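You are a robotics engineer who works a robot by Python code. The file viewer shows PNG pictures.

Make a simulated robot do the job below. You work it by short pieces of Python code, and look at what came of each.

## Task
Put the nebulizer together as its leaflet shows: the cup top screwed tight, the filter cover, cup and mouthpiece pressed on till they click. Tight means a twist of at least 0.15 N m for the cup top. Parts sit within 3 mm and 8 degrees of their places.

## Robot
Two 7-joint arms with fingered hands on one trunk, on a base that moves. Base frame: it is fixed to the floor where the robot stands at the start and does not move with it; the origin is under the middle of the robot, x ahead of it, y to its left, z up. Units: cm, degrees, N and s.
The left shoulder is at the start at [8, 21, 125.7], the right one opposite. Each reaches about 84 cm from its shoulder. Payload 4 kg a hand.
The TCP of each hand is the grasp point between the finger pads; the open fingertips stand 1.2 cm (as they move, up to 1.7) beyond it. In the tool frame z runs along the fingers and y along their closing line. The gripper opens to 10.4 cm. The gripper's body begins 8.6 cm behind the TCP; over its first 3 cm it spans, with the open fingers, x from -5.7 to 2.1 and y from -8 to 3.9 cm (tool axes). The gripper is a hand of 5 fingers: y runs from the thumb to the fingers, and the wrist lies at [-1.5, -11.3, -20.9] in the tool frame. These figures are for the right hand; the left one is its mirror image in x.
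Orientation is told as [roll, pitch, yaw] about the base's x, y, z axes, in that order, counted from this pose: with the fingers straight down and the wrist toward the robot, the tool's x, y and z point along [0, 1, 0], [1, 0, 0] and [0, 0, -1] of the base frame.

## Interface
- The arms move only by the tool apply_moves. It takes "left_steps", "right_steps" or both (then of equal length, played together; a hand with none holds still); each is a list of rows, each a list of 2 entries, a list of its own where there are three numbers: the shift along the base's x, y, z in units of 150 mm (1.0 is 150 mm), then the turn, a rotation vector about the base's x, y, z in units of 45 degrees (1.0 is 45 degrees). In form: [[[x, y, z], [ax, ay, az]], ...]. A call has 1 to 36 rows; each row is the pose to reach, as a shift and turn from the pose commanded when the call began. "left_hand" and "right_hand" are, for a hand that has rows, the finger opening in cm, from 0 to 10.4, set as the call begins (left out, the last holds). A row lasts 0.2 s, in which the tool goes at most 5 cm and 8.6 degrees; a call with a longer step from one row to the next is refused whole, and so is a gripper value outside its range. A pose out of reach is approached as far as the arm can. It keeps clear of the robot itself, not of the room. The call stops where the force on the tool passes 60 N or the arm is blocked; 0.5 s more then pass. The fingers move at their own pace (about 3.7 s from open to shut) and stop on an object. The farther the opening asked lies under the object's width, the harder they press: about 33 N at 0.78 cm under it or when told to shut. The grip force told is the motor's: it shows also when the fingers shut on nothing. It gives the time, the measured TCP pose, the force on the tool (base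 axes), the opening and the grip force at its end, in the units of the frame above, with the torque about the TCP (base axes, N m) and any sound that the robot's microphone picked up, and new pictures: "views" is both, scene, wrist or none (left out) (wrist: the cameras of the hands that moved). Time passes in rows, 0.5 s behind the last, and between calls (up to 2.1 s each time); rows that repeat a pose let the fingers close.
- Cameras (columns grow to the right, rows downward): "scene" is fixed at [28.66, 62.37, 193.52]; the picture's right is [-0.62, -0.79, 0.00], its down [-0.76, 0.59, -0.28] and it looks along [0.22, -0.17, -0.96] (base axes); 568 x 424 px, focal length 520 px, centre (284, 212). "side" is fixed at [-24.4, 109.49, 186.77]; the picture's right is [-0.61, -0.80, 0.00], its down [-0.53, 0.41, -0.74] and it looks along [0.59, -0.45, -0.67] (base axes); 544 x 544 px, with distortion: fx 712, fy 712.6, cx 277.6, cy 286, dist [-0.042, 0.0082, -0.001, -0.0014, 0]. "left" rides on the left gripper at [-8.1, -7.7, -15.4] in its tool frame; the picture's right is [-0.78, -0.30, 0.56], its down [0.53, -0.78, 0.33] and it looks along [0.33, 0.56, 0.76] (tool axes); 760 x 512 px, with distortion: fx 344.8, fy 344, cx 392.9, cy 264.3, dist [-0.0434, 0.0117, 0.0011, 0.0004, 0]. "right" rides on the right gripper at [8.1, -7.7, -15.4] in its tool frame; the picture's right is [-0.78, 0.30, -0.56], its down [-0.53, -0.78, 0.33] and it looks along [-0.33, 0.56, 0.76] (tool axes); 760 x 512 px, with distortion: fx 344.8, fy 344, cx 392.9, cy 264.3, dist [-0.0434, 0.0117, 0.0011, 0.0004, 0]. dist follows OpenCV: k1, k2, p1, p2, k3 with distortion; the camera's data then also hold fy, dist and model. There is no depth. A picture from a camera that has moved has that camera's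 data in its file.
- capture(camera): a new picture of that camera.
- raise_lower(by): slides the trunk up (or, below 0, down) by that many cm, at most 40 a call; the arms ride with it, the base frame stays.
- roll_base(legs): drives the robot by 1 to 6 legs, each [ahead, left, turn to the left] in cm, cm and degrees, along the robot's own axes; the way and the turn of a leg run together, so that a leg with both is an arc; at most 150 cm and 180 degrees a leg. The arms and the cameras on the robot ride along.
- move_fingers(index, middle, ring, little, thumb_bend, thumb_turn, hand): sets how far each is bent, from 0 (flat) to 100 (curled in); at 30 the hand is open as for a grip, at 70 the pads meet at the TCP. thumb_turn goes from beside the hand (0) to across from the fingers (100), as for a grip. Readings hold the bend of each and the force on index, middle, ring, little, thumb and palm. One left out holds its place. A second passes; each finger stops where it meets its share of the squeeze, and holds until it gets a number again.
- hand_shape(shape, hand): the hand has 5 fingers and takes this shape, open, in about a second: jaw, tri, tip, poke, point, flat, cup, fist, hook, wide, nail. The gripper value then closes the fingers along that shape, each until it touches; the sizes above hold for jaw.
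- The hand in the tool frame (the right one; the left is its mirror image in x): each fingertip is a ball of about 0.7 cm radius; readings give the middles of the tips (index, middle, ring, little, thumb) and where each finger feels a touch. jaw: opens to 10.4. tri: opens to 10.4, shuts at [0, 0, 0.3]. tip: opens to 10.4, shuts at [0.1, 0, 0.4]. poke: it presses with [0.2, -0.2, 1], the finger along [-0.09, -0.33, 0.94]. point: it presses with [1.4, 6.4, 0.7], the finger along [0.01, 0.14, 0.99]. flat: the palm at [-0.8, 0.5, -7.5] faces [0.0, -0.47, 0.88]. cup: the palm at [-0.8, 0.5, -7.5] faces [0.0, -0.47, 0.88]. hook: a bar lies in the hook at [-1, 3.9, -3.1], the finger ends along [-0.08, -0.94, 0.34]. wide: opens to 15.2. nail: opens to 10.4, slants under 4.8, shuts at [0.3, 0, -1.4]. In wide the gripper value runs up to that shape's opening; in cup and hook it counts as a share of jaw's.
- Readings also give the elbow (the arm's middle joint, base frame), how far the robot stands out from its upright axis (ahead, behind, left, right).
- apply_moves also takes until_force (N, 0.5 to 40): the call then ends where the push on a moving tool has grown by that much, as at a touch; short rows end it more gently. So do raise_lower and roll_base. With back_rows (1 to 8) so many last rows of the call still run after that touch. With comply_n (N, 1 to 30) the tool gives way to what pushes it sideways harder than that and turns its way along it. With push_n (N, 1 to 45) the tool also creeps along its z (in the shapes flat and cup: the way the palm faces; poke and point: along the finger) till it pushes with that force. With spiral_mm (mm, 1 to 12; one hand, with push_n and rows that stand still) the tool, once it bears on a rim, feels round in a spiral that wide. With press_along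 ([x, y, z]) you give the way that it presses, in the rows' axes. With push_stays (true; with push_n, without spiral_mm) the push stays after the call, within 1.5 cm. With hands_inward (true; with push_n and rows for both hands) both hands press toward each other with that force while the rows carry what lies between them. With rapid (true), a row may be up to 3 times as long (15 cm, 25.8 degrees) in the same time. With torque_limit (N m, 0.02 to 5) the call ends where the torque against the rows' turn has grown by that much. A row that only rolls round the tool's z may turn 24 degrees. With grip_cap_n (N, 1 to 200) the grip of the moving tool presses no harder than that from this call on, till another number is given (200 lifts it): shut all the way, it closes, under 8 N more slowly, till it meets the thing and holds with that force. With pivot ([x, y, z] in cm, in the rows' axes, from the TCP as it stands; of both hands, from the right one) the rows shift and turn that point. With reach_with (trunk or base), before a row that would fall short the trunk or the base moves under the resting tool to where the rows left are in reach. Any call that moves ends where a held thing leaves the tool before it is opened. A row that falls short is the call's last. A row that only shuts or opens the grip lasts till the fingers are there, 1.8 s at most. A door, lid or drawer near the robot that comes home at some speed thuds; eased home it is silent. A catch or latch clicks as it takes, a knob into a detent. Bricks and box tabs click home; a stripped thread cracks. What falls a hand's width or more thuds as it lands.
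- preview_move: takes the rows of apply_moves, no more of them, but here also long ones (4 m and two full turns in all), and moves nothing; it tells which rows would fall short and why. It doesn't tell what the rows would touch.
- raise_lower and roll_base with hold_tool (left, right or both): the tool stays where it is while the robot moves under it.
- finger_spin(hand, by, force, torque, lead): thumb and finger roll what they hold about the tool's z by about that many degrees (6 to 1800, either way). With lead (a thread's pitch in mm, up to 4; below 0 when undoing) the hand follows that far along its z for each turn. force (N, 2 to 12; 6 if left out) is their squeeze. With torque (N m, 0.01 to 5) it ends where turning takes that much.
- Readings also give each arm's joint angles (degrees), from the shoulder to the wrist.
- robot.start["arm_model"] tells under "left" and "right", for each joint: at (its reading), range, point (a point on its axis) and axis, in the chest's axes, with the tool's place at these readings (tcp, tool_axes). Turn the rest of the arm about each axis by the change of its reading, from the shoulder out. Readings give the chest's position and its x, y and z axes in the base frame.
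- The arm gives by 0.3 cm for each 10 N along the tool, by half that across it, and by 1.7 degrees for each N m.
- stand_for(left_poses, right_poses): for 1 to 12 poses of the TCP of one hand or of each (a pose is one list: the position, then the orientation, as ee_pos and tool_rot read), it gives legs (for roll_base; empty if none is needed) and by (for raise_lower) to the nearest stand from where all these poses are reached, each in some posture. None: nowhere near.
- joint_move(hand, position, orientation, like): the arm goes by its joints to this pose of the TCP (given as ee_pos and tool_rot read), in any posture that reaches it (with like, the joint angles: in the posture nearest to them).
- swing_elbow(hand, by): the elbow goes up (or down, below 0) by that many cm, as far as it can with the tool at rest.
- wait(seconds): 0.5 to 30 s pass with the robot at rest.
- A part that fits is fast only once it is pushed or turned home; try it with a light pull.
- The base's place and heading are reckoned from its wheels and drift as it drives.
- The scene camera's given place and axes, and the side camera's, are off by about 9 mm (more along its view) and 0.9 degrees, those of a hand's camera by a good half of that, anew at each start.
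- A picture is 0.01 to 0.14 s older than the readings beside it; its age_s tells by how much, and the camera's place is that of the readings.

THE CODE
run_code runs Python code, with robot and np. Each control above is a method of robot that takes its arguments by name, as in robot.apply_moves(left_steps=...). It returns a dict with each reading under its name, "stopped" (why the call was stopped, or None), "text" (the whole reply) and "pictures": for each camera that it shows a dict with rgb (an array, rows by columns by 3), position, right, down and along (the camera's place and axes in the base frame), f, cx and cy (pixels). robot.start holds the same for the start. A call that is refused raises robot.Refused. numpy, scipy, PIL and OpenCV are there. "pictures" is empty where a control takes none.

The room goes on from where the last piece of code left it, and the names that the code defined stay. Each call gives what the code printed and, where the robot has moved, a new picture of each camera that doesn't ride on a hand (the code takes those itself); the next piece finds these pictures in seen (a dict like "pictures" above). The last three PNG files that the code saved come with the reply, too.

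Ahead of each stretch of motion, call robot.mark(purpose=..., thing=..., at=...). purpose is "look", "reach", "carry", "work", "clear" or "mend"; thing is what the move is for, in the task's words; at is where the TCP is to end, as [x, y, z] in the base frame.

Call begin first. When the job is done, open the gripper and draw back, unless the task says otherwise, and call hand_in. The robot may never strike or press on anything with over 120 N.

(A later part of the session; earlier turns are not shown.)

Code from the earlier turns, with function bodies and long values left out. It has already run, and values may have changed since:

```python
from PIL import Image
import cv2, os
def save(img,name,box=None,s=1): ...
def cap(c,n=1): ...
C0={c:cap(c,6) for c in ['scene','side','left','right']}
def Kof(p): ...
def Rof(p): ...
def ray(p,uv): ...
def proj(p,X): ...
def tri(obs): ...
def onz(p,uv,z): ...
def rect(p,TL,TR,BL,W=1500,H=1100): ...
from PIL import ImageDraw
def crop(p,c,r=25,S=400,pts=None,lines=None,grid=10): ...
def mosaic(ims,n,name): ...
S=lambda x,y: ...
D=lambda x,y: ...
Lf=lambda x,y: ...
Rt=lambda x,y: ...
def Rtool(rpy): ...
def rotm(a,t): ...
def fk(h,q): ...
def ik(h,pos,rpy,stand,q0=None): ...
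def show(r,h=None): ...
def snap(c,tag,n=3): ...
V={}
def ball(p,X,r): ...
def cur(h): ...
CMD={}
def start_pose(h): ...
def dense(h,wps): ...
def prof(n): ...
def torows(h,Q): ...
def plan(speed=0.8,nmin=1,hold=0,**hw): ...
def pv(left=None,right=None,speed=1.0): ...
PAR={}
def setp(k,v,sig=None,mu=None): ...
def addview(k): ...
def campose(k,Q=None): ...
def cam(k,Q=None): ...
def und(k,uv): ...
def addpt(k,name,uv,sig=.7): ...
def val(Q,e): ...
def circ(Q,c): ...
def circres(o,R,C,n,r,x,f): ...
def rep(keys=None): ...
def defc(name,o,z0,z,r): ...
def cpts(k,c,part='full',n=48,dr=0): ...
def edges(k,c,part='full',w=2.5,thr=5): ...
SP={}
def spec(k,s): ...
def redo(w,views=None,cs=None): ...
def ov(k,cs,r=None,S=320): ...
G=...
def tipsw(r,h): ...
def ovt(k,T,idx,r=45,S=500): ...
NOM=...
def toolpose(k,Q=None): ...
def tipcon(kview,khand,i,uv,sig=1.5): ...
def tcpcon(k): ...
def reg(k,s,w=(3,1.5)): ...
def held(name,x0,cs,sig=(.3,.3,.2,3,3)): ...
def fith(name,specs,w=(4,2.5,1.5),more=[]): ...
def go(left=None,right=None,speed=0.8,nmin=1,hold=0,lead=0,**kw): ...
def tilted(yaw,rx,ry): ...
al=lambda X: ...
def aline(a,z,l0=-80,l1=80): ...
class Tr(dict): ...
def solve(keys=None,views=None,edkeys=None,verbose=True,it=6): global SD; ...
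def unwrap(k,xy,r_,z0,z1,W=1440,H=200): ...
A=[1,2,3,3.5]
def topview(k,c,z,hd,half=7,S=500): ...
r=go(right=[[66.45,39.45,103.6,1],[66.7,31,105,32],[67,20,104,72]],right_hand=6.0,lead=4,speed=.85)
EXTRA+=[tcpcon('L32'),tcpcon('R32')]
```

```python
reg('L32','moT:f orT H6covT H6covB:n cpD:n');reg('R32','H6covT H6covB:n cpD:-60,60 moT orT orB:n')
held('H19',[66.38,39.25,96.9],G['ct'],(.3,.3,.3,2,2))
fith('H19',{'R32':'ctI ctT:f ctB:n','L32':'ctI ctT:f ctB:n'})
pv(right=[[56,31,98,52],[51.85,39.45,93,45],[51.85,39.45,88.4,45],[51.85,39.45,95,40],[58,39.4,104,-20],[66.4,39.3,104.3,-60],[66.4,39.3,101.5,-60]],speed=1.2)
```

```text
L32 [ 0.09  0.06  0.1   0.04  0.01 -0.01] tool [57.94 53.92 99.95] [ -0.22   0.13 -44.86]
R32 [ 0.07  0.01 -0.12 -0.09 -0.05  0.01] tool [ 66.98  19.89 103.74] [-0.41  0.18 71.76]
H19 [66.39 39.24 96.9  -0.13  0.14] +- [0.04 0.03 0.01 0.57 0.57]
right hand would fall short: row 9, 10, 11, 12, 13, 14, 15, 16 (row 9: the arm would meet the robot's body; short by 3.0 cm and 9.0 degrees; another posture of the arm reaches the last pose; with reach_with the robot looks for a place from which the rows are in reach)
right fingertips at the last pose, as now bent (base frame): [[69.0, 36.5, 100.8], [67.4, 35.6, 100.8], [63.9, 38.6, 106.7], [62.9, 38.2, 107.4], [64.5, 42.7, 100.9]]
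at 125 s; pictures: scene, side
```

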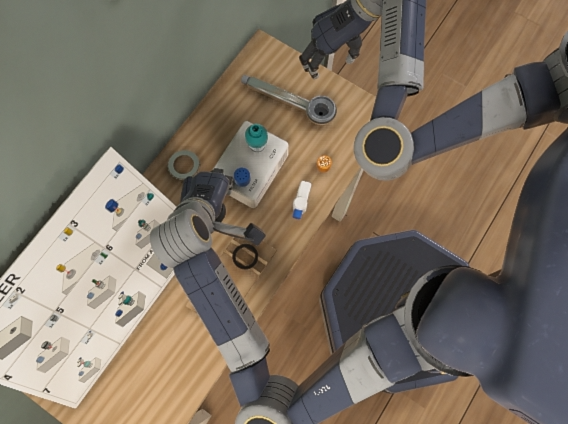

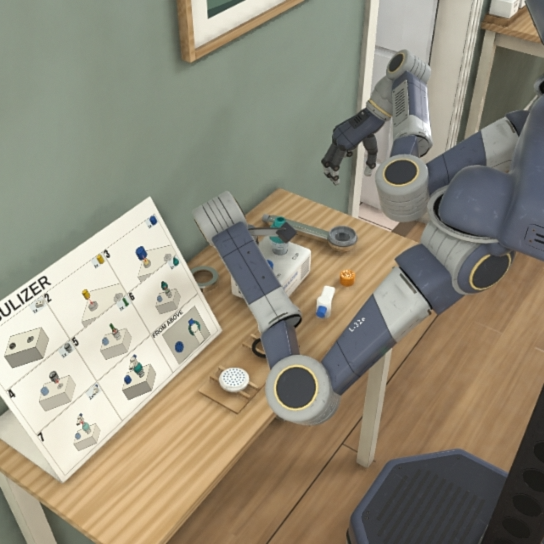

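```python
LW=[[53,44,97.5,12],[51.85,39.45,93.5,45],[51.85,39.45,88.4,45]]
for t in [[70,12,104,65],[68,8,104,72],[76,16,102,72],[72,14,100,50],[66,14,100,55],[70,5,102,60],[64,2,102,60]]:
    rows,ends=plan(.85,left=LW);n=len(rows['left_steps']);rr,_=plan(.8,right=[t]);rr=rr['right_steps'];rr=rr+[rr[-1]]*(n-len(rr))
    tx=robot.preview_move(left_steps=rows['left_steps'],right_steps=rr)['text']
    Rr=Rtool([0,0,t[3]]);o_=np.array(t[:3])+Rr@NOM['right'][0];Xc=NOM['right'][1]@Rr.T@(np.array([66.4,39.3,102.5])-o_)
    print(t,n,tx.split('\n')[0][:150],(Xc[:2]/Xc[2]*345+[393,264]).round())
```

```text
[70, 12, 104, 65] 17 every row is in reach [325.  -9.]
[68, 8, 104, 72] 17 every row is in reach [384.   0.]
[76, 16, 102, 72] 17 every row is in reach [295. -34.]
[72, 14, 100, 50] 17 left hand would fall short: row 14, 15, 16, 17 (row 14: the arm would meet the other arm; short by 0.7 cm and 4.0 degrees; the last pose is in reach w [ 211. -116.]
[66, 14, 100, 55] 17 left hand would fall short: row 13, 14, 15, 16, 17 (row 13: the arm would meet the other arm; short by 0.9 cm and 6.0 degrees; the last pose is in rea [343. -44.]
[70, 5, 102, 60] 17 every row is in reach [ 301. -108.]
[64, 2, 102, 60] 17 every row is in reach [363. -83.]
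at 125 s; pictures: scene, side
```

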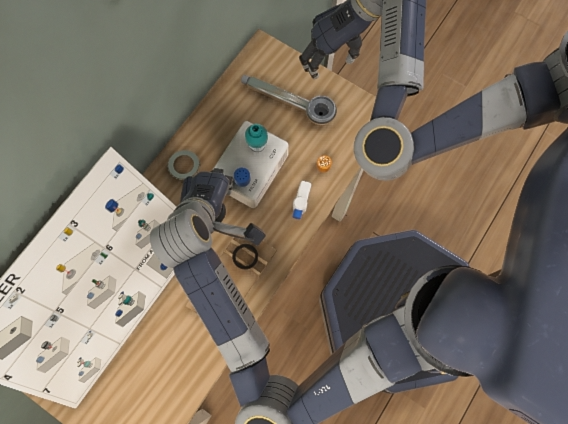

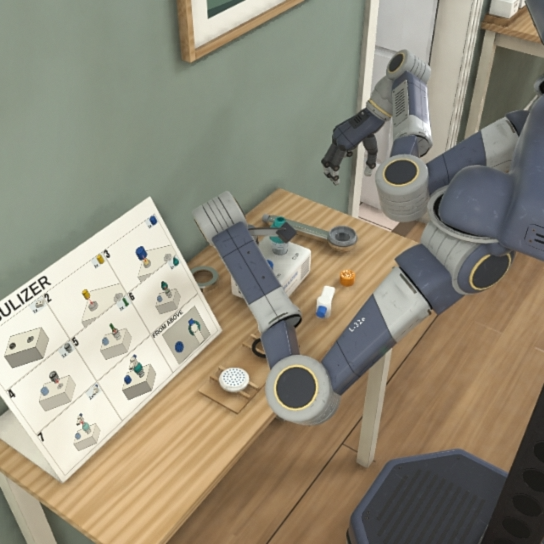

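```python
LW=[[53,44,97.5,12],[51.9,39.5,93.5,45],[51.9,39.5,88.45,45]]
for t in [[68,12,107,75],[68,14,106,78],[68,12,105,85],[67,10,108,78]]:
    rows,ends=plan(.85,left=LW);n=len(rows['left_steps']);rr,_=plan(.8,right=[t]);rr=rr['right_steps'];rr=rr+[rr[-1]]*(n-len(rr))
    tx=robot.preview_move(left_steps=rows['left_steps'],right_steps=rr)['text']
    Rr=Rtool([0,0,t[3]]);o_=np.array(t[:3])+Rr@NOM['right'][0];Xc=NOM['right'][1]@Rr.T@(np.array([66.4,39.3,102.5])-o_)
    print(t,n,tx.split('\n')[0][:150],(Xc[:2]/Xc[2]*345+[393,264]).round())
```

```text
[68, 12, 107, 75] 17 every row is in reach [377.  61.]
[68, 14, 106, 78] 17 every row is in reach [393.  74.]
[68, 12, 105, 85] 17 every row is in reach [428.  75.]
[67, 10, 108, 78] 17 every row is in reach [395.  71.]
at 125 s; pictures: scene, side
```

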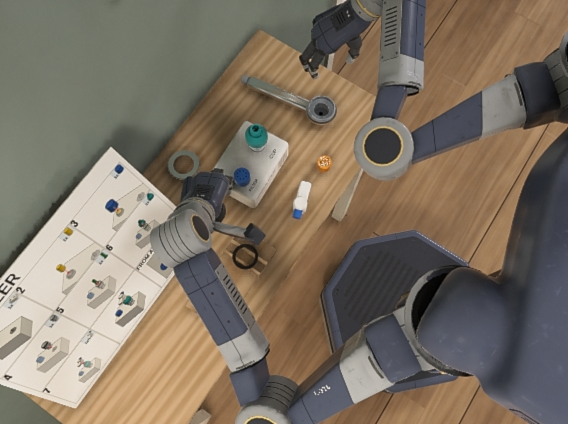

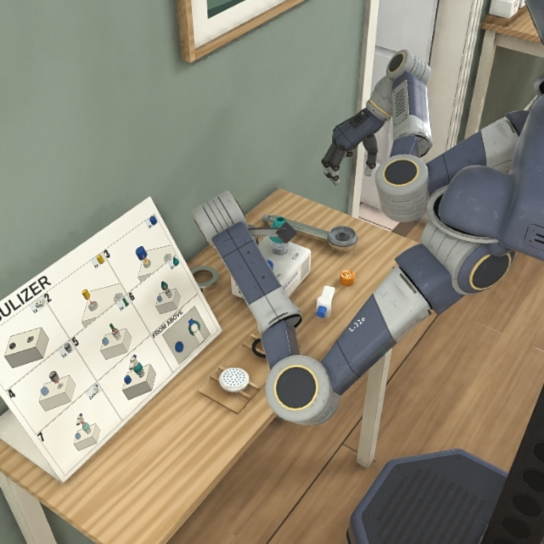

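```python
robot.mark(purpose='reach',thing='mouthpiece',at=[51.93,39.5,88.47])
LW=[[53,44,97.5,12],[51.93,39.5,93.5,45],[51.93,39.5,88.47,45]]
rows,ends=plan(.85,left=LW);n=len(rows['left_steps']);rr,e2=plan(.6,right=[[68,12,106,80]]);rr=rr['right_steps'];rr=rr+[rr[-1]]*(n-len(rr))
r=robot.apply_moves(left_steps=rows['left_steps'],right_steps=rr,left_hand=4.8);show(r)
CMD['left']=ends['left'];CMD['right']=e2['right']
snap('left','L33');snap('right','R33');EXTRA+=[tcpcon('L33'),tcpcon('R33')]
reg('L33','moT:f H6covT H6covB:n');reg('R33','H6covB:n H19ctI H19ctB:n cpD:-60,60 orT orB:n')
T=tipsw(r,'left');mosaic([ovt('L33',T,[0,1,4],90,600),ovt('R33',T,[0,1,4],60,600)],2,'a.png')
```

```text
t 130.0 stopped: None
left pos [51.89, 39.42, 88.5] rot [0.1, 0.1, 45.4] F [0.0, 0.1, -0.2] T [0.0, 0.0, -0.01] gap 4.52 grip 0.0 ff [0.0, 0.1, 0.0, 0.1, 0.0, 0.1]
   q [31.7, 6.7, -77.9, 112.2, -29.5, -100.9, 65.2] elbow [19.96, 46.49, 95.48] tips [[-0.85, 3.11, 0.31], [0.89, 3.15, 0.39], [2.51, -0.68, -5.46], [3.65, -0.79, -6.15], [-0.03, -3.23, 0.29]]
right pos [68.13, 11.95, 105.66] rot [-0.5, 0.0, 79.5] F [-0.3, -0.1, -0.7] T [0.01, -0.02, -0.01] gap 6.03 grip 0.0 ff [0.0, 0.0, 0.1, 0.0, 0.0, 0.0]
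   q [-28.7, 91.5, 88.8, 101.3, -62.8, -115.4, -127.5] elbow [51.6, 25.93, 125.92] tips [[0.84, 3.71, 0.38], [-0.87, 3.72, 0.44], [-2.5, -0.67, -5.51], [-3.58, -0.76, -6.23], [-0.07, -3.9, 0.32]]
{"left joints allow a turn about the tool's z of": [0.0, -20.0], "right joints allow a turn about the tool's z of": [270.0, -60.0]}
L33 [-0.07  0.    0.   -0.01  0.02  0.13] tool [51.87 39.47 88.48] [ 0.15  0.11 45.4 ]
R33 [-0.02  0.01 -0.05  0.01 -0.06  0.12] tool [ 68.11  11.96 105.67] [-0.33 -0.   79.51]
at 130 s; pictures: scene, side, a.png
```

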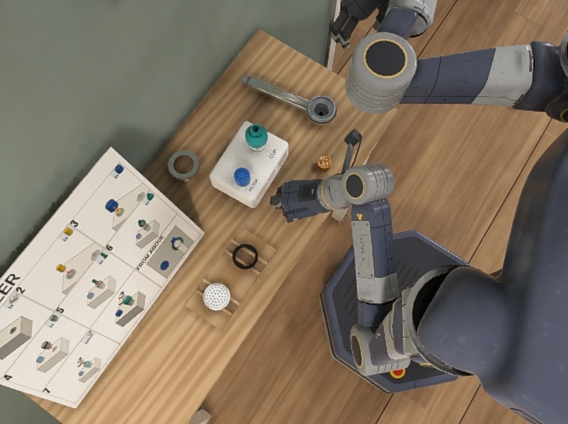

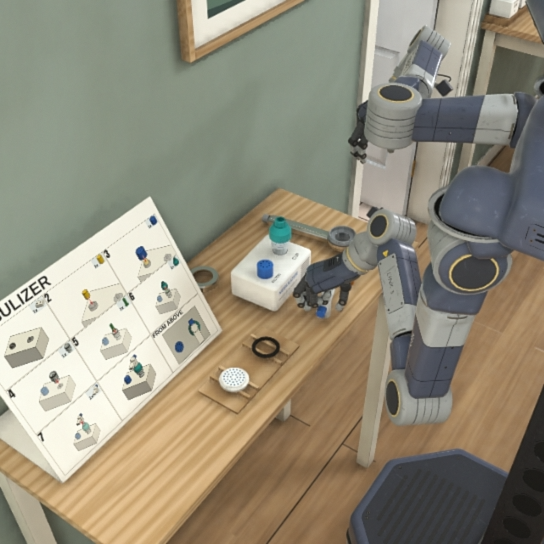

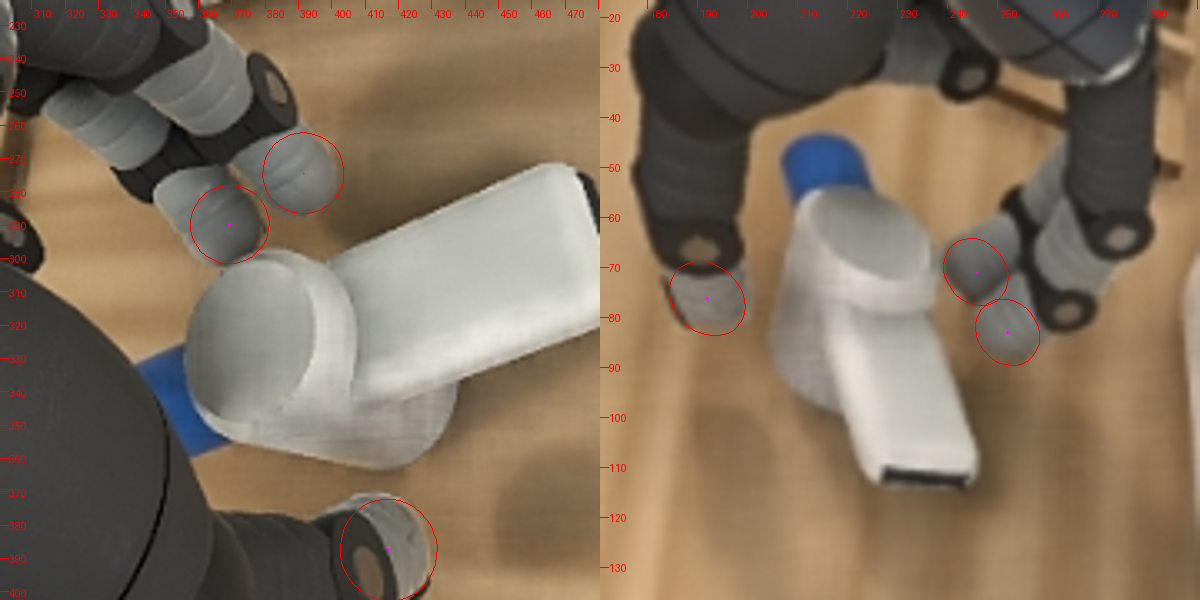

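```python
robot.mark(purpose='reach',thing='mouthpiece',at=[51.95,39.5,88.4])
r=go(left=[[51.95,39.5,88.4,45]],left_hand=0,grip_cap_n=28,hold=6)
snap('left','L34');snap('right','R34')
W=[[52.1,39.7,92,40],[55,40.5,101.5,2],[60,40,104.8,-32],[66.5,39.15,104.1,-60]]
rows,_=plan(.85,left=W);tx=robot.preview_move(**rows)['text'];print(tx)
if r['left_finger_gap']>1.5 and r['left_finger_force']>10 and 'every row' in tx:
    robot.mark(purpose='carry',thing='mouthpiece',at=[66.5,39.15,104.1])
    r=go(left=W,speed=.85,hold=2)
    snap('left','L35');snap('right','R35');EXTRA+=[tcpcon('L35'),tcpcon('R35')]
    mosaic([crop(V['L34'],(410,320),85,500),crop(V['L35'],(410,320),85,500),crop(V['R35'],(400,65),55,500)],3,'a.png');save(V['L35']['rgb'],'b.png',None,1.3)
```

```text
t 132.6 stopped: None
left pos [51.89, 39.41, 88.5] rot [0.1, 0.1, 45.4] F [0.0, 0.6, 0.4] T [-0.01, 0.0, 0.0] gap 2.03 grip 19.5 ff [8.8, 9.9, 0.1, 0.1, 18.5, 0.1]
   q [31.7, 6.7, -78.0, 112.2, -29.5, -100.9, 65.2] elbow [19.96, 46.49, 95.48] tips [[-0.77, 1.77, 0.37], [0.86, 1.7, 0.44], [2.56, -0.46, -6.55], [3.74, -0.59, -6.93], [-0.06, -1.82, 0.3]]
{'left_mean force': [0.1, -0.23, 0.28], 'left_touch': [[-0.69, 1.38, 0.39], [0.69, 1.28, 0.39], None, None, [-0.06, -1.3, 0.26]], 'right_mean force': [0.01, 0.11, -0.19], "left joints allow a turn about the tool's z of": [0.0, -20.0]}
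every row is in reach
left fingertips at the last pose, as now bent (base frame): [[66.7, 37.2, 103.7], [68.1, 38.2, 103.7], [68.4, 40.9, 110.6], [69.4, 41.6, 111.1], [65.6, 40.8, 103.8]]
t 136.7 stopped: None
left pos [66.41, 39.2, 104.1] rot [-0.1, -0.2, -59.8] F [-0.7, -0.5, 0.0] T [0.01, -0.01, 0.01] gap 1.85 grip 28.1 ff [14.1, 17.6, 0.1, 0.0, 27.0, 0.1]
   q [18.6, 57.9, -44.7, 81.4, 67.9, -91.6, -35.1] elbow [38.31, 58.59, 108.66] tips [[-0.85, 1.71, 0.4], [0.71, 1.7, 0.42], [2.56, -0.41, -6.52], [3.74, -0.59, -6.93], [0.11, -1.82, 0.3]]
{'left_mean force': [0.15, 0.32, -0.44], 'left_touch': [[-0.65, 1.42, 0.37], [0.46, 1.32, 0.52], None, None, [-0.02, -1.43, 0.3]], 'right_mean force': [0.21, -0.02, 0.01], "left joints allow a turn about the tool's z of": [90.0, -90.0]}
at 137 s; pictures: scene, side, a.png, b.png
```

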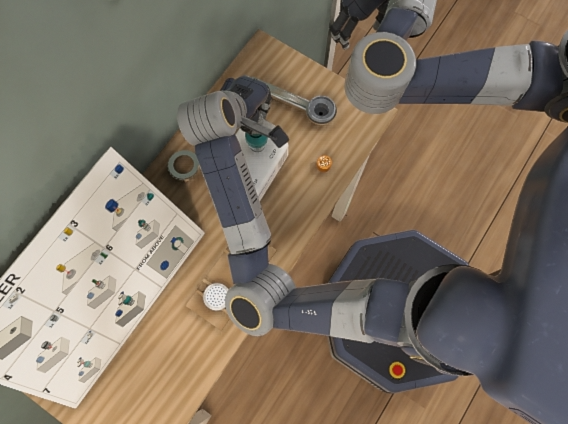

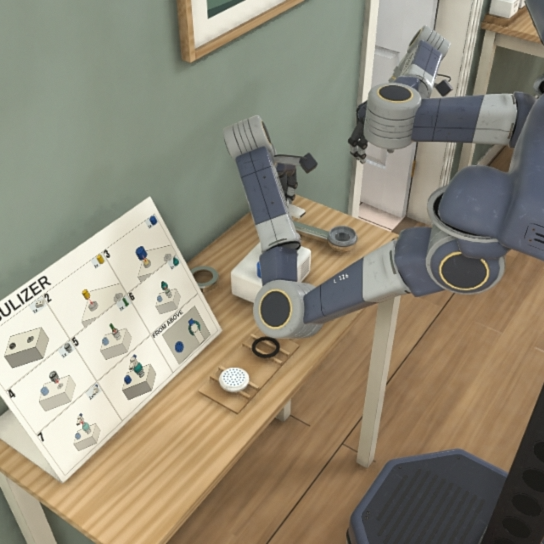

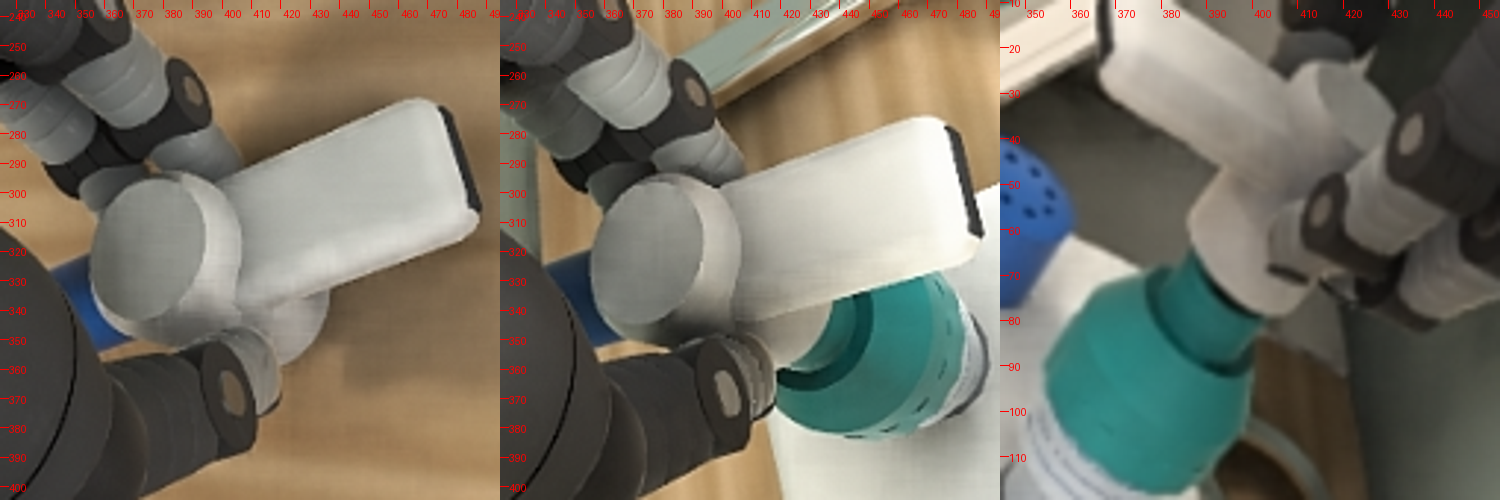

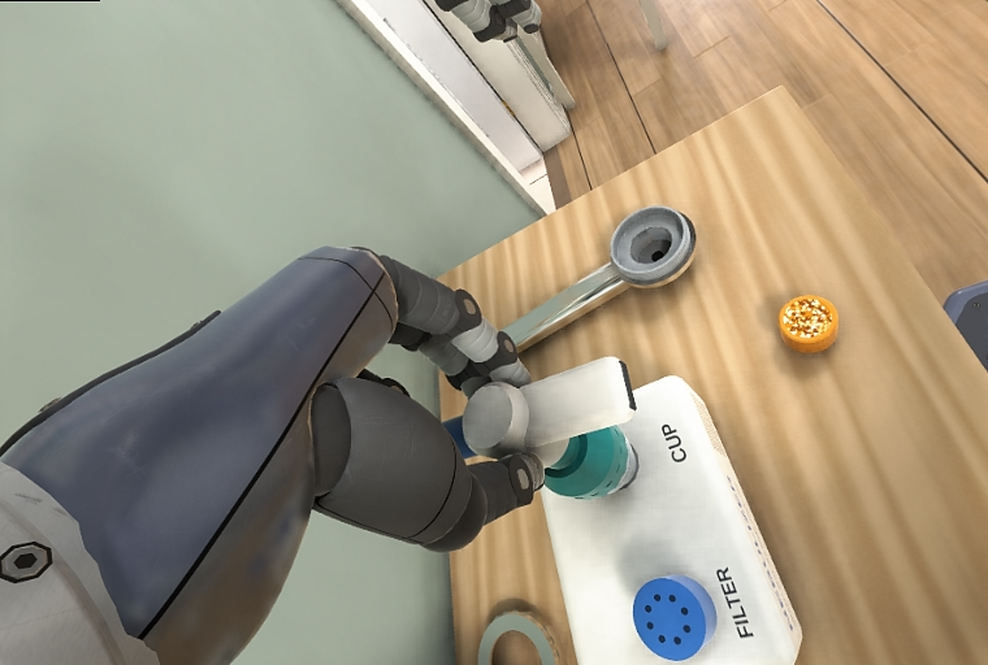

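```python
defc('moU','mouth','zt',3.75,1.22)
spec('L33','moU:-60,60 moB:-80,10');spec('R33','moU:n');spec('L3','moU:n');spec('R14','moU:n')
ks=[('L33','moU'),('R33','moU'),('L3','moU'),('R14','moU')]
for w in [3,1.5]:
    for k,c in ks: edges(k,c,SP[(k,c)],w,3)
    solve(['h_moU','r_moU'],edkeys=ks,verbose=False)
rep();G['mo']=['moT','moB','moU']
reg('L35','H6covT H6covB:n orT orB:n cpD:-50,50 H19ctB:-70,20 H19ctC:-70,10');reg('R35','H6covB:n H19ctC:n H19ctB:n cpD:-60,60 orT orB:n')
tp=toolpose('L35')[0]
held('H20',[tp[0],tp[1],tp[2]-2.2],G['mo'],(.3,.3,.15,3,3))
fith('H20',{'L35':'moT:100,270 moU:-60,60 moB:-55,0','R35':'moB:-80,60 moT:190,260'})
ims=[ov('L33',G['mo'],None,500)]+[ov(k,['H20'+c for c in G['mo']]+['H19ctC','H19ctT'],None,500) for k in ['L35','R35']]
z=PAR['H20'][2]+2.7
ims+=[topview('L33',PAR['mouth'],86.28+2.7,-52.9),topview('L35',PAR['H20'][:2],z,-158),topview('R35',PAR['H20'][:2],z,-158)]
mosaic(ims,3,'a.png')
```

```text
h_moU [3.87] +- [0.02]
r_moU [1.2] +- [0.01]
L35 [-0.03  0.03 -0.02  0.03  0.06 -0.03] tool [ 66.39  39.15 104.09] [ -0.16  -0.11 -59.81]
R35 [-0.01  0.03 -0.06 -0.   -0.07  0.12] tool [ 68.1   11.97 105.7 ] [-0.37 -0.   79.52]
H20 [ 66.26  39.11 101.94   1.4   -0.26] +- [0.03 0.03 0.02 0.46 0.6 ]
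at 137 s; pictures: a.png
```

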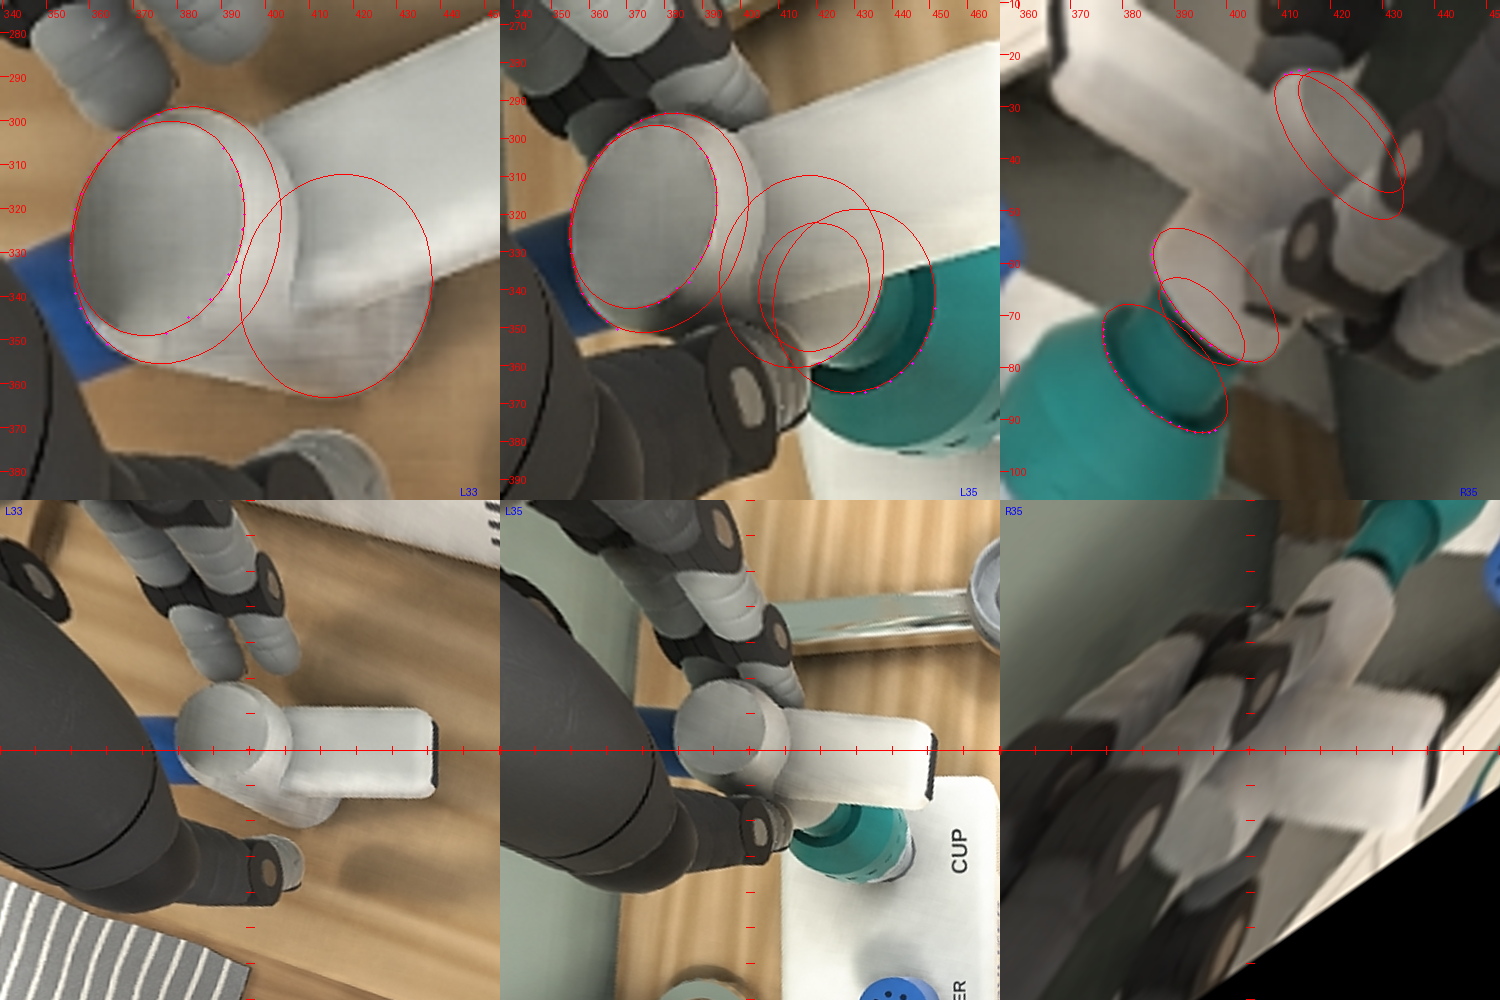

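```python
o=tilted(-55.7,-.2,-1.3)
robot.mark(purpose='carry',thing='mouthpiece',at=[66.57,39.3,102.25])
r=go(left=[[66.57,39.3,103.6]+o,[66.57,39.3,102.25]+o],nmin=10,until_force=5)
snap('left','L36');snap('right','R36');EXTRA+=[tcpcon('L36'),tcpcon('R36')]
reg('L36','H6covT H6covB:n orT orB:n cpD:-50,50 H19ctB:-70,20');reg('R36','H6covB:n H19ctB:n cpD:-60,60 orT orB:n')
tp=toolpose('L36')[0]
held('H21',[66.38,39.25,tp[2]-2.15],G['mo'],(.3,.3,.15,3,3))
fith('H21',{'L36':'moT:100,270 moU:-60,60 moB:-55,0','R36':'moB:-80,60 moT:190,260'})
ims=[ov(k,['H21'+c for c in G['mo']]+['H19ctC'],None,500) for k in ['L36','R36']]+[topview('L36',PAR['H21'][:2],PAR['H21'][2]+2.7,-158)]
mosaic(ims,3,'a.png')
```

```text
t 139.3 stopped: stopped in row 10 (left hand): the force on the tool changed by as much as was asked; the commanded pose now lies on the row's line, as far along as the tool got
left pos [66.59, 39.48, 102.71] rot [0.7, -0.6, -55.9] F [0.3, 1.4, -2.3] T [0.03, 0.0, -0.01] gap 1.85 grip 27.9 ff [15.1, 15.8, 0.0, 0.0, 27.0, 0.0]
   q [20.4, 55.2, -46.6, 84.0, 64.9, -88.3, -32.3] elbow [37.24, 59.0, 107.37] tips [[-0.85, 1.71, 0.4], [0.69, 1.6, 0.45], [2.56, -0.41, -6.52], [3.74, -0.59, -6.93], [-0.08, -1.82, 0.26]]
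{'left_touch': [[-0.74, 1.4, 0.47], [0.49, 1.22, 0.54], None, None, [-0.17, -1.38, 0.23]], "left joints allow a turn about the tool's z of": [130.0, -90.0], 'stopped in row 10 (left hand)': "the force on the tool changed by as much as was asked; the commanded pose now lies on the row's line, as far along as the tool got"}
L36 [ 0.06  0.14  0.05  0.14  0.02 -0.  ] tool [ 66.51  39.32 102.7 ] [  0.67  -0.69 -55.81]
R36 [-0.01  0.03 -0.06 -0.   -0.08  0.12] tool [ 68.12  11.98 105.69] [-3.500e-01  1.000e-02  7.953e+01]
H21 [ 66.4   39.26 100.52  -0.23  -0.49] +- [0.03 0.04 0.03 0.45 0.63]
at 139 s; pictures: scene, side, a.png
```

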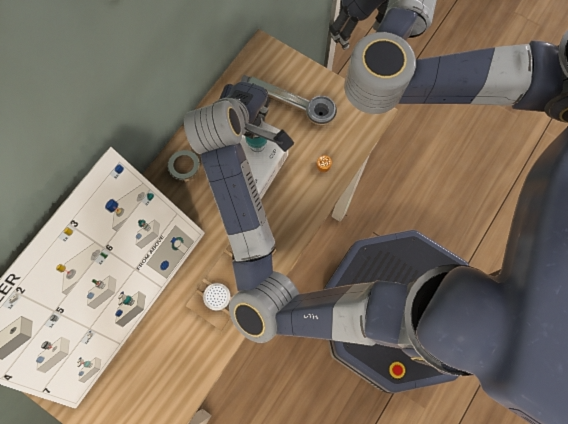

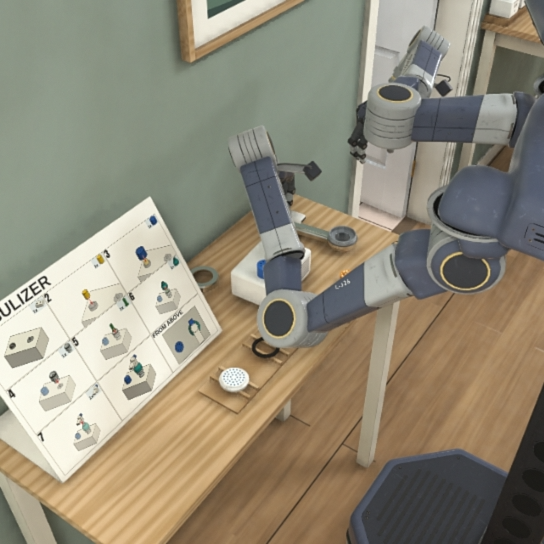

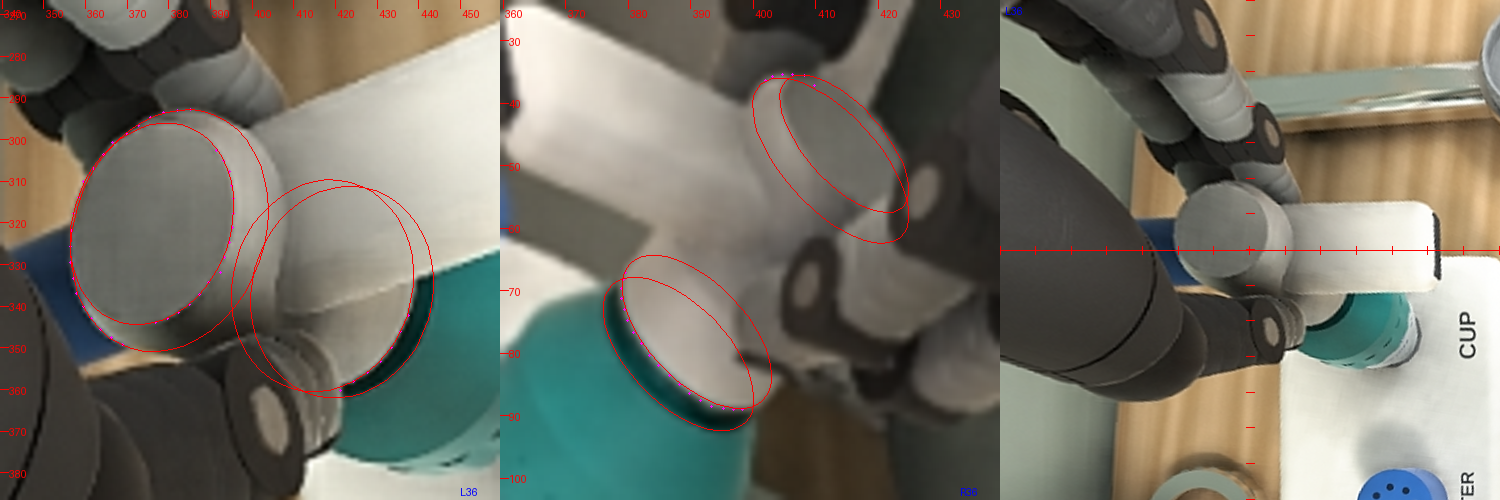

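```python
CMD['left']=np.r_[66.57,39.3,102.75,o]
o2=tilted(-56.5,-.2,-1.2)
robot.mark(purpose='work',thing='mouthpiece',at=[66.57,39.3,102.2])
r=go(left=[[66.57,39.32,101.45]+o2],nmin=9,hold=1,until_force=21)
snap('left','L37');snap('right','R37');EXTRA+=[tcpcon('L37'),tcpcon('R37')]
reg('L37','H6covT H6covB:n orT orB:n cpD:-50,50 H19ctB:-70,20');reg('R37','H6covB:n H19ctB:n cpD:-60,60 orT orB:n')
tp=toolpose('L37')[0]
held('H22',[66.38,39.25,tp[2]-2.15],G['mo'],(.3,.3,.2,3,3))
fith('H22',{'L37':'moT:100,270 moU:-60,60 moB:-55,0','R37':'moB:-80,60 moT:190,260'})
ims=[ov(k,['H22'+c for c in G['mo']]+['H19ctC'],None,500) for k in ['L37','R37']]+[topview('L37',PAR['H22'][:2],PAR['H22'][2]+2.7,-158)]
mosaic(ims,3,'a.png')
```

```text
t 141.4 stopped: None
left pos [66.61, 39.43, 102.07] rot [0.9, -0.9, -56.2] F [1.2, 1.3, 13.2] T [0.0, 0.01, -0.01] gap 1.88 grip 27.9 ff [15.4, 17.4, 0.0, 0.0, 29.0, 0.0]
   q [20.5, 54.4, -46.8, 83.4, 64.7, -87.5, -33.7] elbow [37.11, 58.44, 107.16] tips [[-0.85, 1.71, 0.4], [0.69, 1.6, 0.45], [2.56, -0.41, -6.52], [3.74, -0.59, -6.93], [-0.08, -1.82, 0.26]]
{'left_touch': [[-0.74, 1.32, 0.31], [0.39, 1.34, 0.64], None, None, [-0.04, -1.32, 0.28]], "left joints allow a turn about the tool's z of": [130.0, -90.0], 'heard': 'snap'}
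L37 [-0.03  0.07  0.01  0.03  0.05 -0.02] tool [ 66.55  39.32 102.11] [  0.83  -0.87 -56.17]
R37 [-0.02 -0.01 -0.02  0.04 -0.03  0.11] tool [ 68.05  11.94 105.74] [-3.900e-01 -2.000e-02  7.954e+01]
H22 [ 6.6400e+01  3.9240e+01  1.0005e+02 -1.4000e-01 -5.0000e-02] +- [0.03 0.04 0.03 0.45 0.66]
at 141 s; pictures: scene, side, a.png
```

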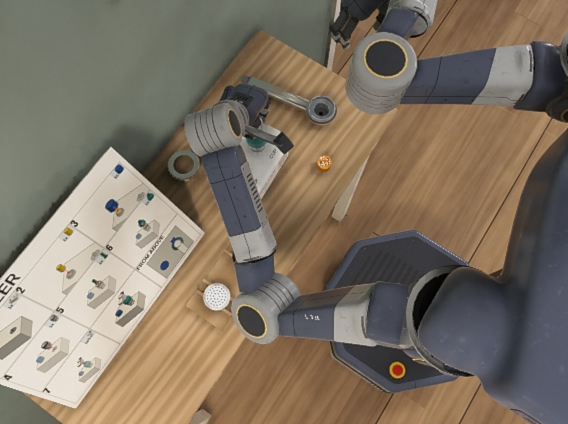

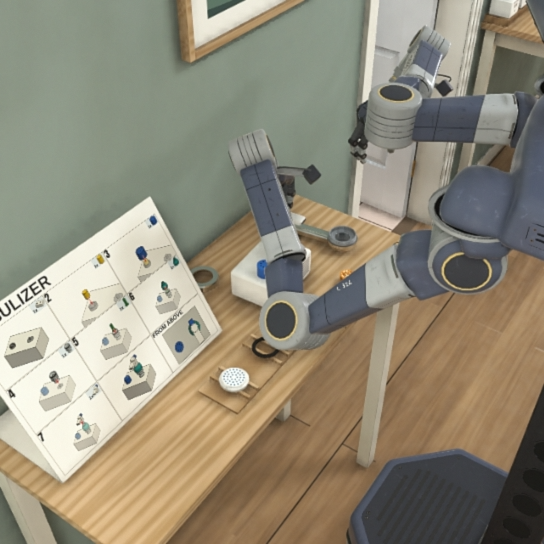

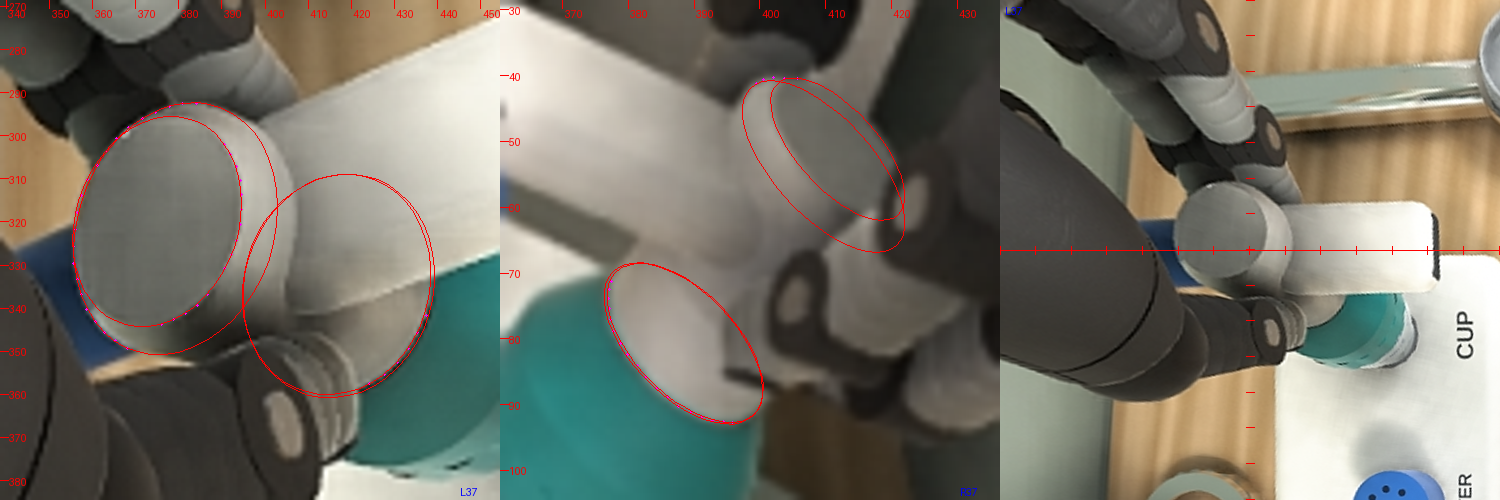

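```python
robot.mark(purpose='work',thing='mouthpiece',at=[66.57,39.3,102.3])
r=go(left=[[66.57,39.32,102.38]+o2],nmin=4,hold=2)
```

```text
t 143.0 stopped: None
left pos [66.64, 39.4, 102.22] rot [0.6, -0.5, -56.2] F [-0.8, 1.1, -3.6] T [0.04, -0.01, 0.03] gap 1.83 grip 28.3 ff [12.9, 12.1, 0.0, 0.0, 26.1, 0.1]
   q [20.3, 54.7, -46.7, 83.6, 64.7, -88.2, -33.2] elbow [37.09, 58.3, 107.32] tips [[-0.91, 1.68, 0.27], [0.94, 1.64, 0.37], [2.46, -0.44, -6.57], [3.68, -0.65, -7.1], [-0.01, -1.8, 0.36]]
{'left_mean force': [-0.9, 0.63, -3.24], 'left_touch': [[-0.77, 1.44, 0.34], [0.71, 1.12, 0.39], None, None, [-0.12, -1.42, 0.33]], 'right_mean force': [-0.11, 0.08, -0.05], "left joints allow a turn about the tool's z of": [130.0, -90.0]}
at 143 s; pictures: scene, side
```

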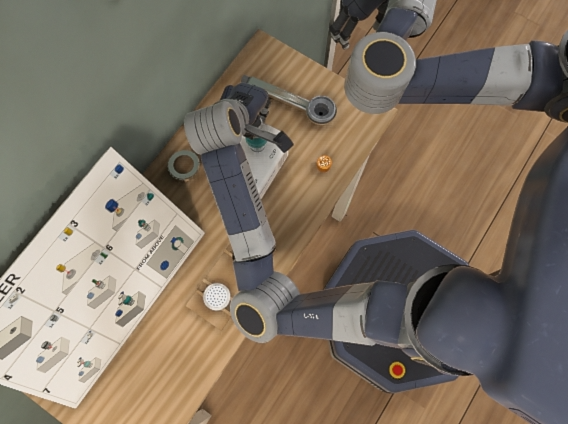

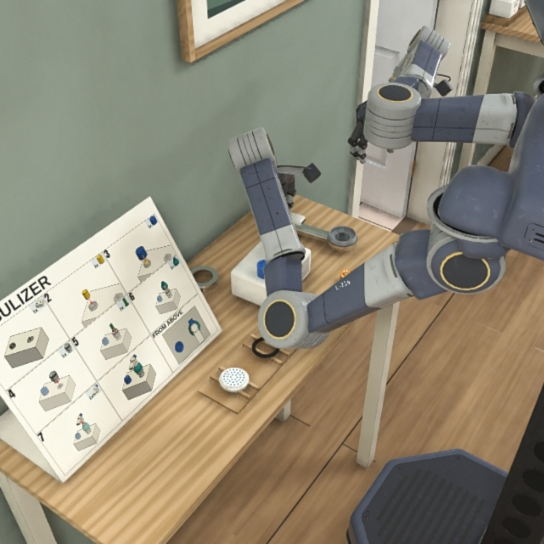

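```python
W=[[66.57,39.32,107,-56],[52,54,109,-45]]
rows,_=plan(.8,left=W);tx=robot.preview_move(**rows)['text'];print(tx.split('\n')[0])
robot.mark(purpose='clear',thing='mouthpiece',at=[52,54,109])
r=go(left=W,left_hand=8,lead=5,speed=.8)
snap('left','L38');snap('right','R38');EXTRA+=[tcpcon('L38'),tcpcon('R38')]
reg('L38','H6covT H6covB:n orT orB:n cpD:-50,50 H19ctB:n');reg('R38','H6covB:n H19ctB:n cpD:-60,60 orT orB:n')
held('H23',[66.38,39.25,100.05],G['mo'],(.3,.3,.2,3,3))
fith('H23',{'L38':'moT:f moB:-60,20','R38':'moB:-80,60 moT:f'})
save(V['L38']['rgb'],'a.png',None,1.5)
mosaic([crop(V['R38'],(385,95),90,600),topview('L38',PAR['H23'][:2],PAR['H23'][2]+2.7,-158,7,600)],2,'b.png')
s1=cap('scene',3);mosaic([crop(C0['scene'],(270,190),140,700),crop(s1,(270,190),140,700)],2,'c.png')
```

```text
every row is in reach
t 148.1 stopped: None
left pos [51.84, 54.02, 108.97] rot [-0.3, 0.3, -44.8] F [-0.2, 0.2, 0.2] T [0.0, 0.0, -0.02] gap 7.93 grip 0.1 ff [0.0, 0.0, 0.1, 0.1, 0.0, 0.0]
   q [59.0, 59.5, -50.5, 106.5, 85.0, -100.5, -26.7] elbow [23.86, 67.7, 109.06] tips [[-0.8, 4.71, 0.44], [0.78, 4.75, 0.31], [2.48, -0.64, -5.53], [3.75, -0.79, -6.2], [-0.04, -4.77, 0.31]]
{"left joints allow a turn about the tool's z of": [120.0, -140.0]}
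L38 [-0.11  0.06  0.05  0.03  0.09 -0.01] tool [ 51.79  53.93 109.01] [ -0.3    0.3  -44.83]
R38 [-0.03  0.08 -0.01  0.05 -0.07  0.12] tool [ 68.1   11.98 105.79] [-3.600e-01  7.000e-02  7.954e+01]
H23 [ 66.41  39.25 100.09  -0.43  -0.7 ] +- [0.06 0.07 0.02 1.8  1.99]
at 148 s; pictures: scene, side, a.png, b.png, c.png
```

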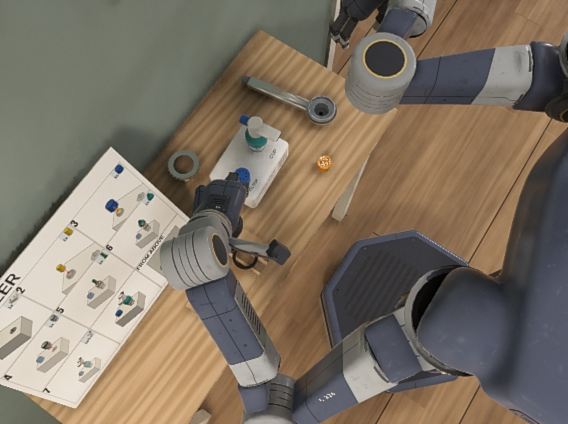

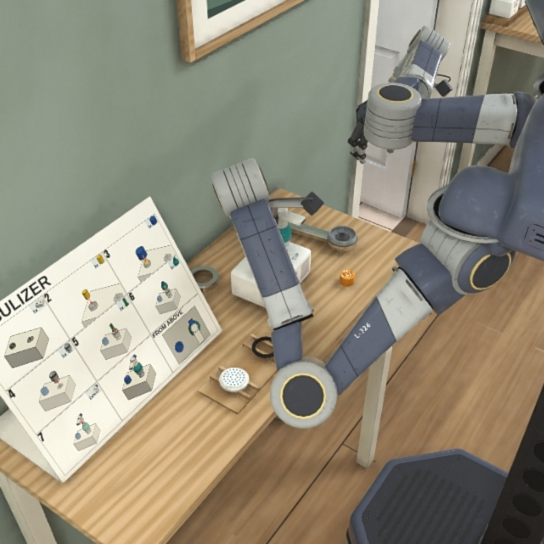

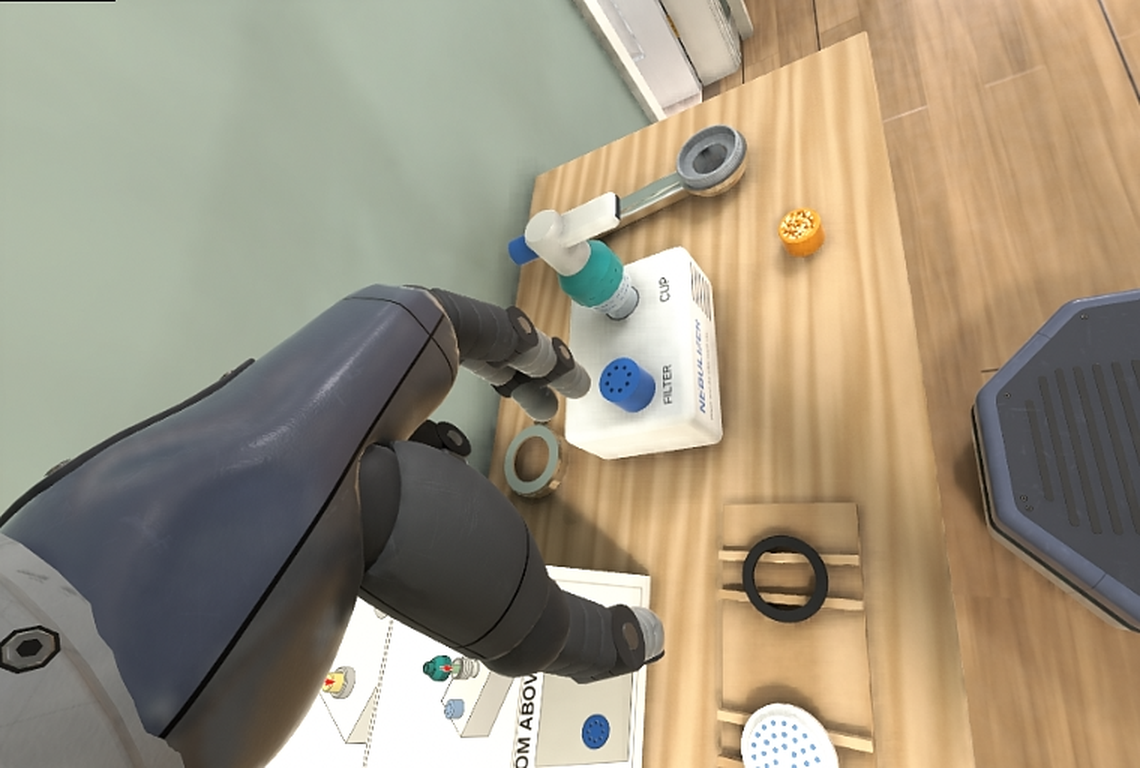

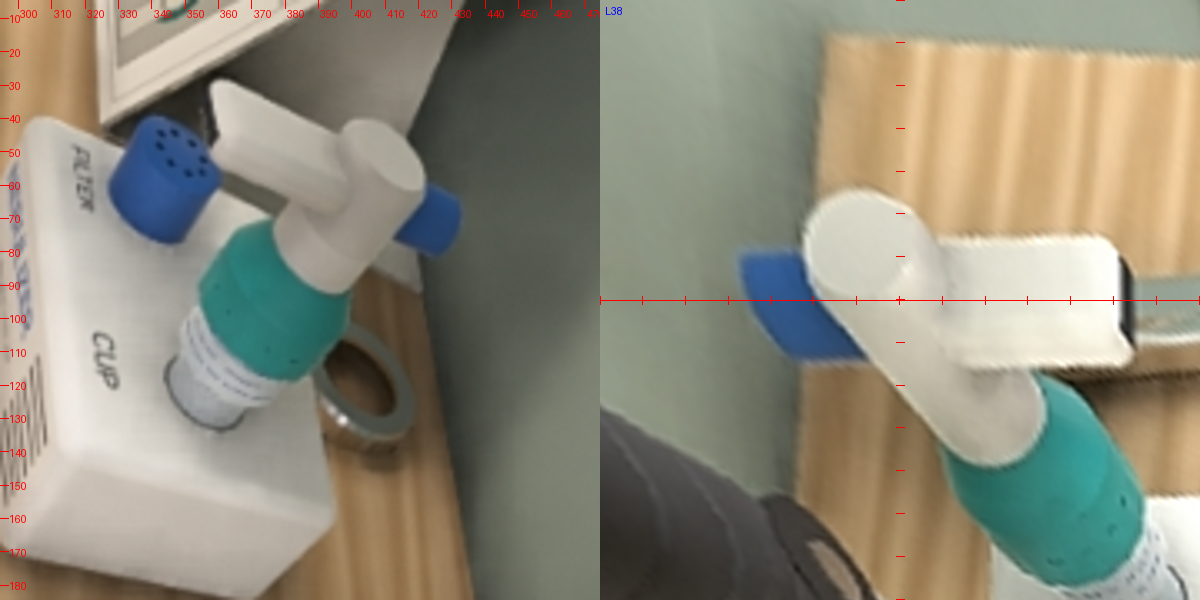

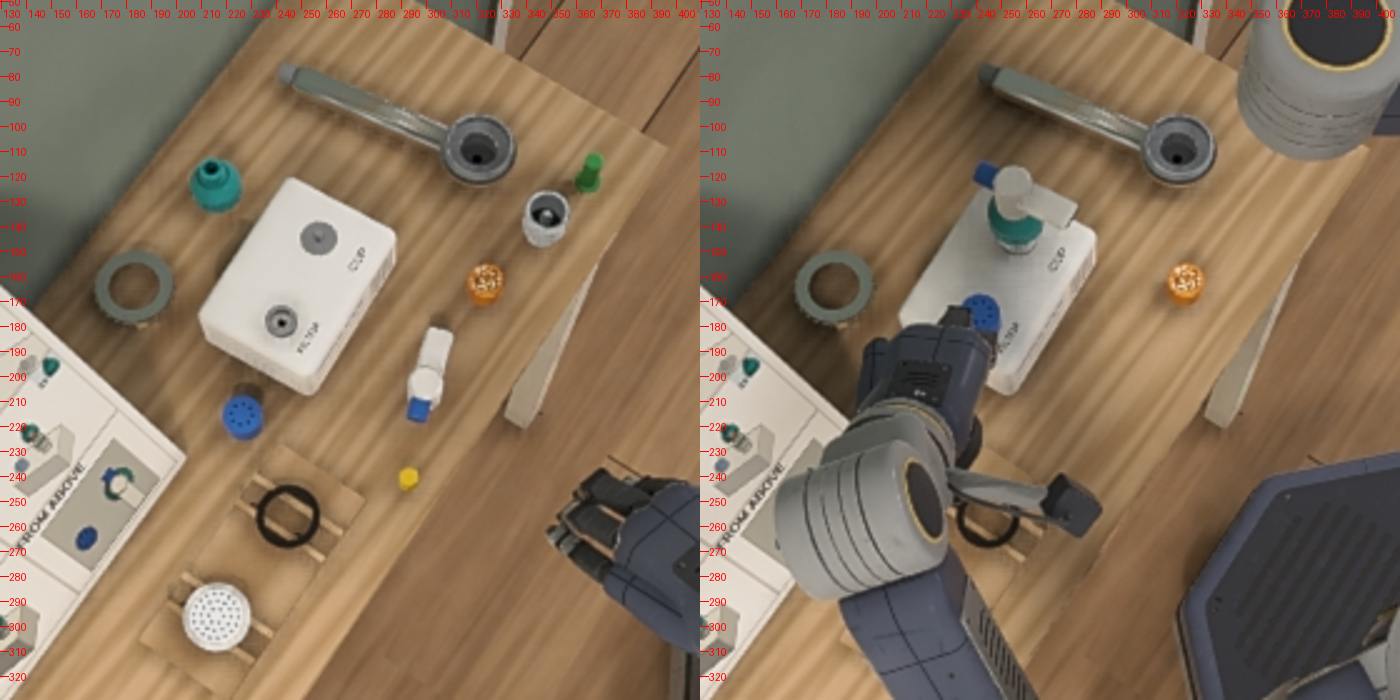

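Request:
hand_in()

```text
Handed in.
```

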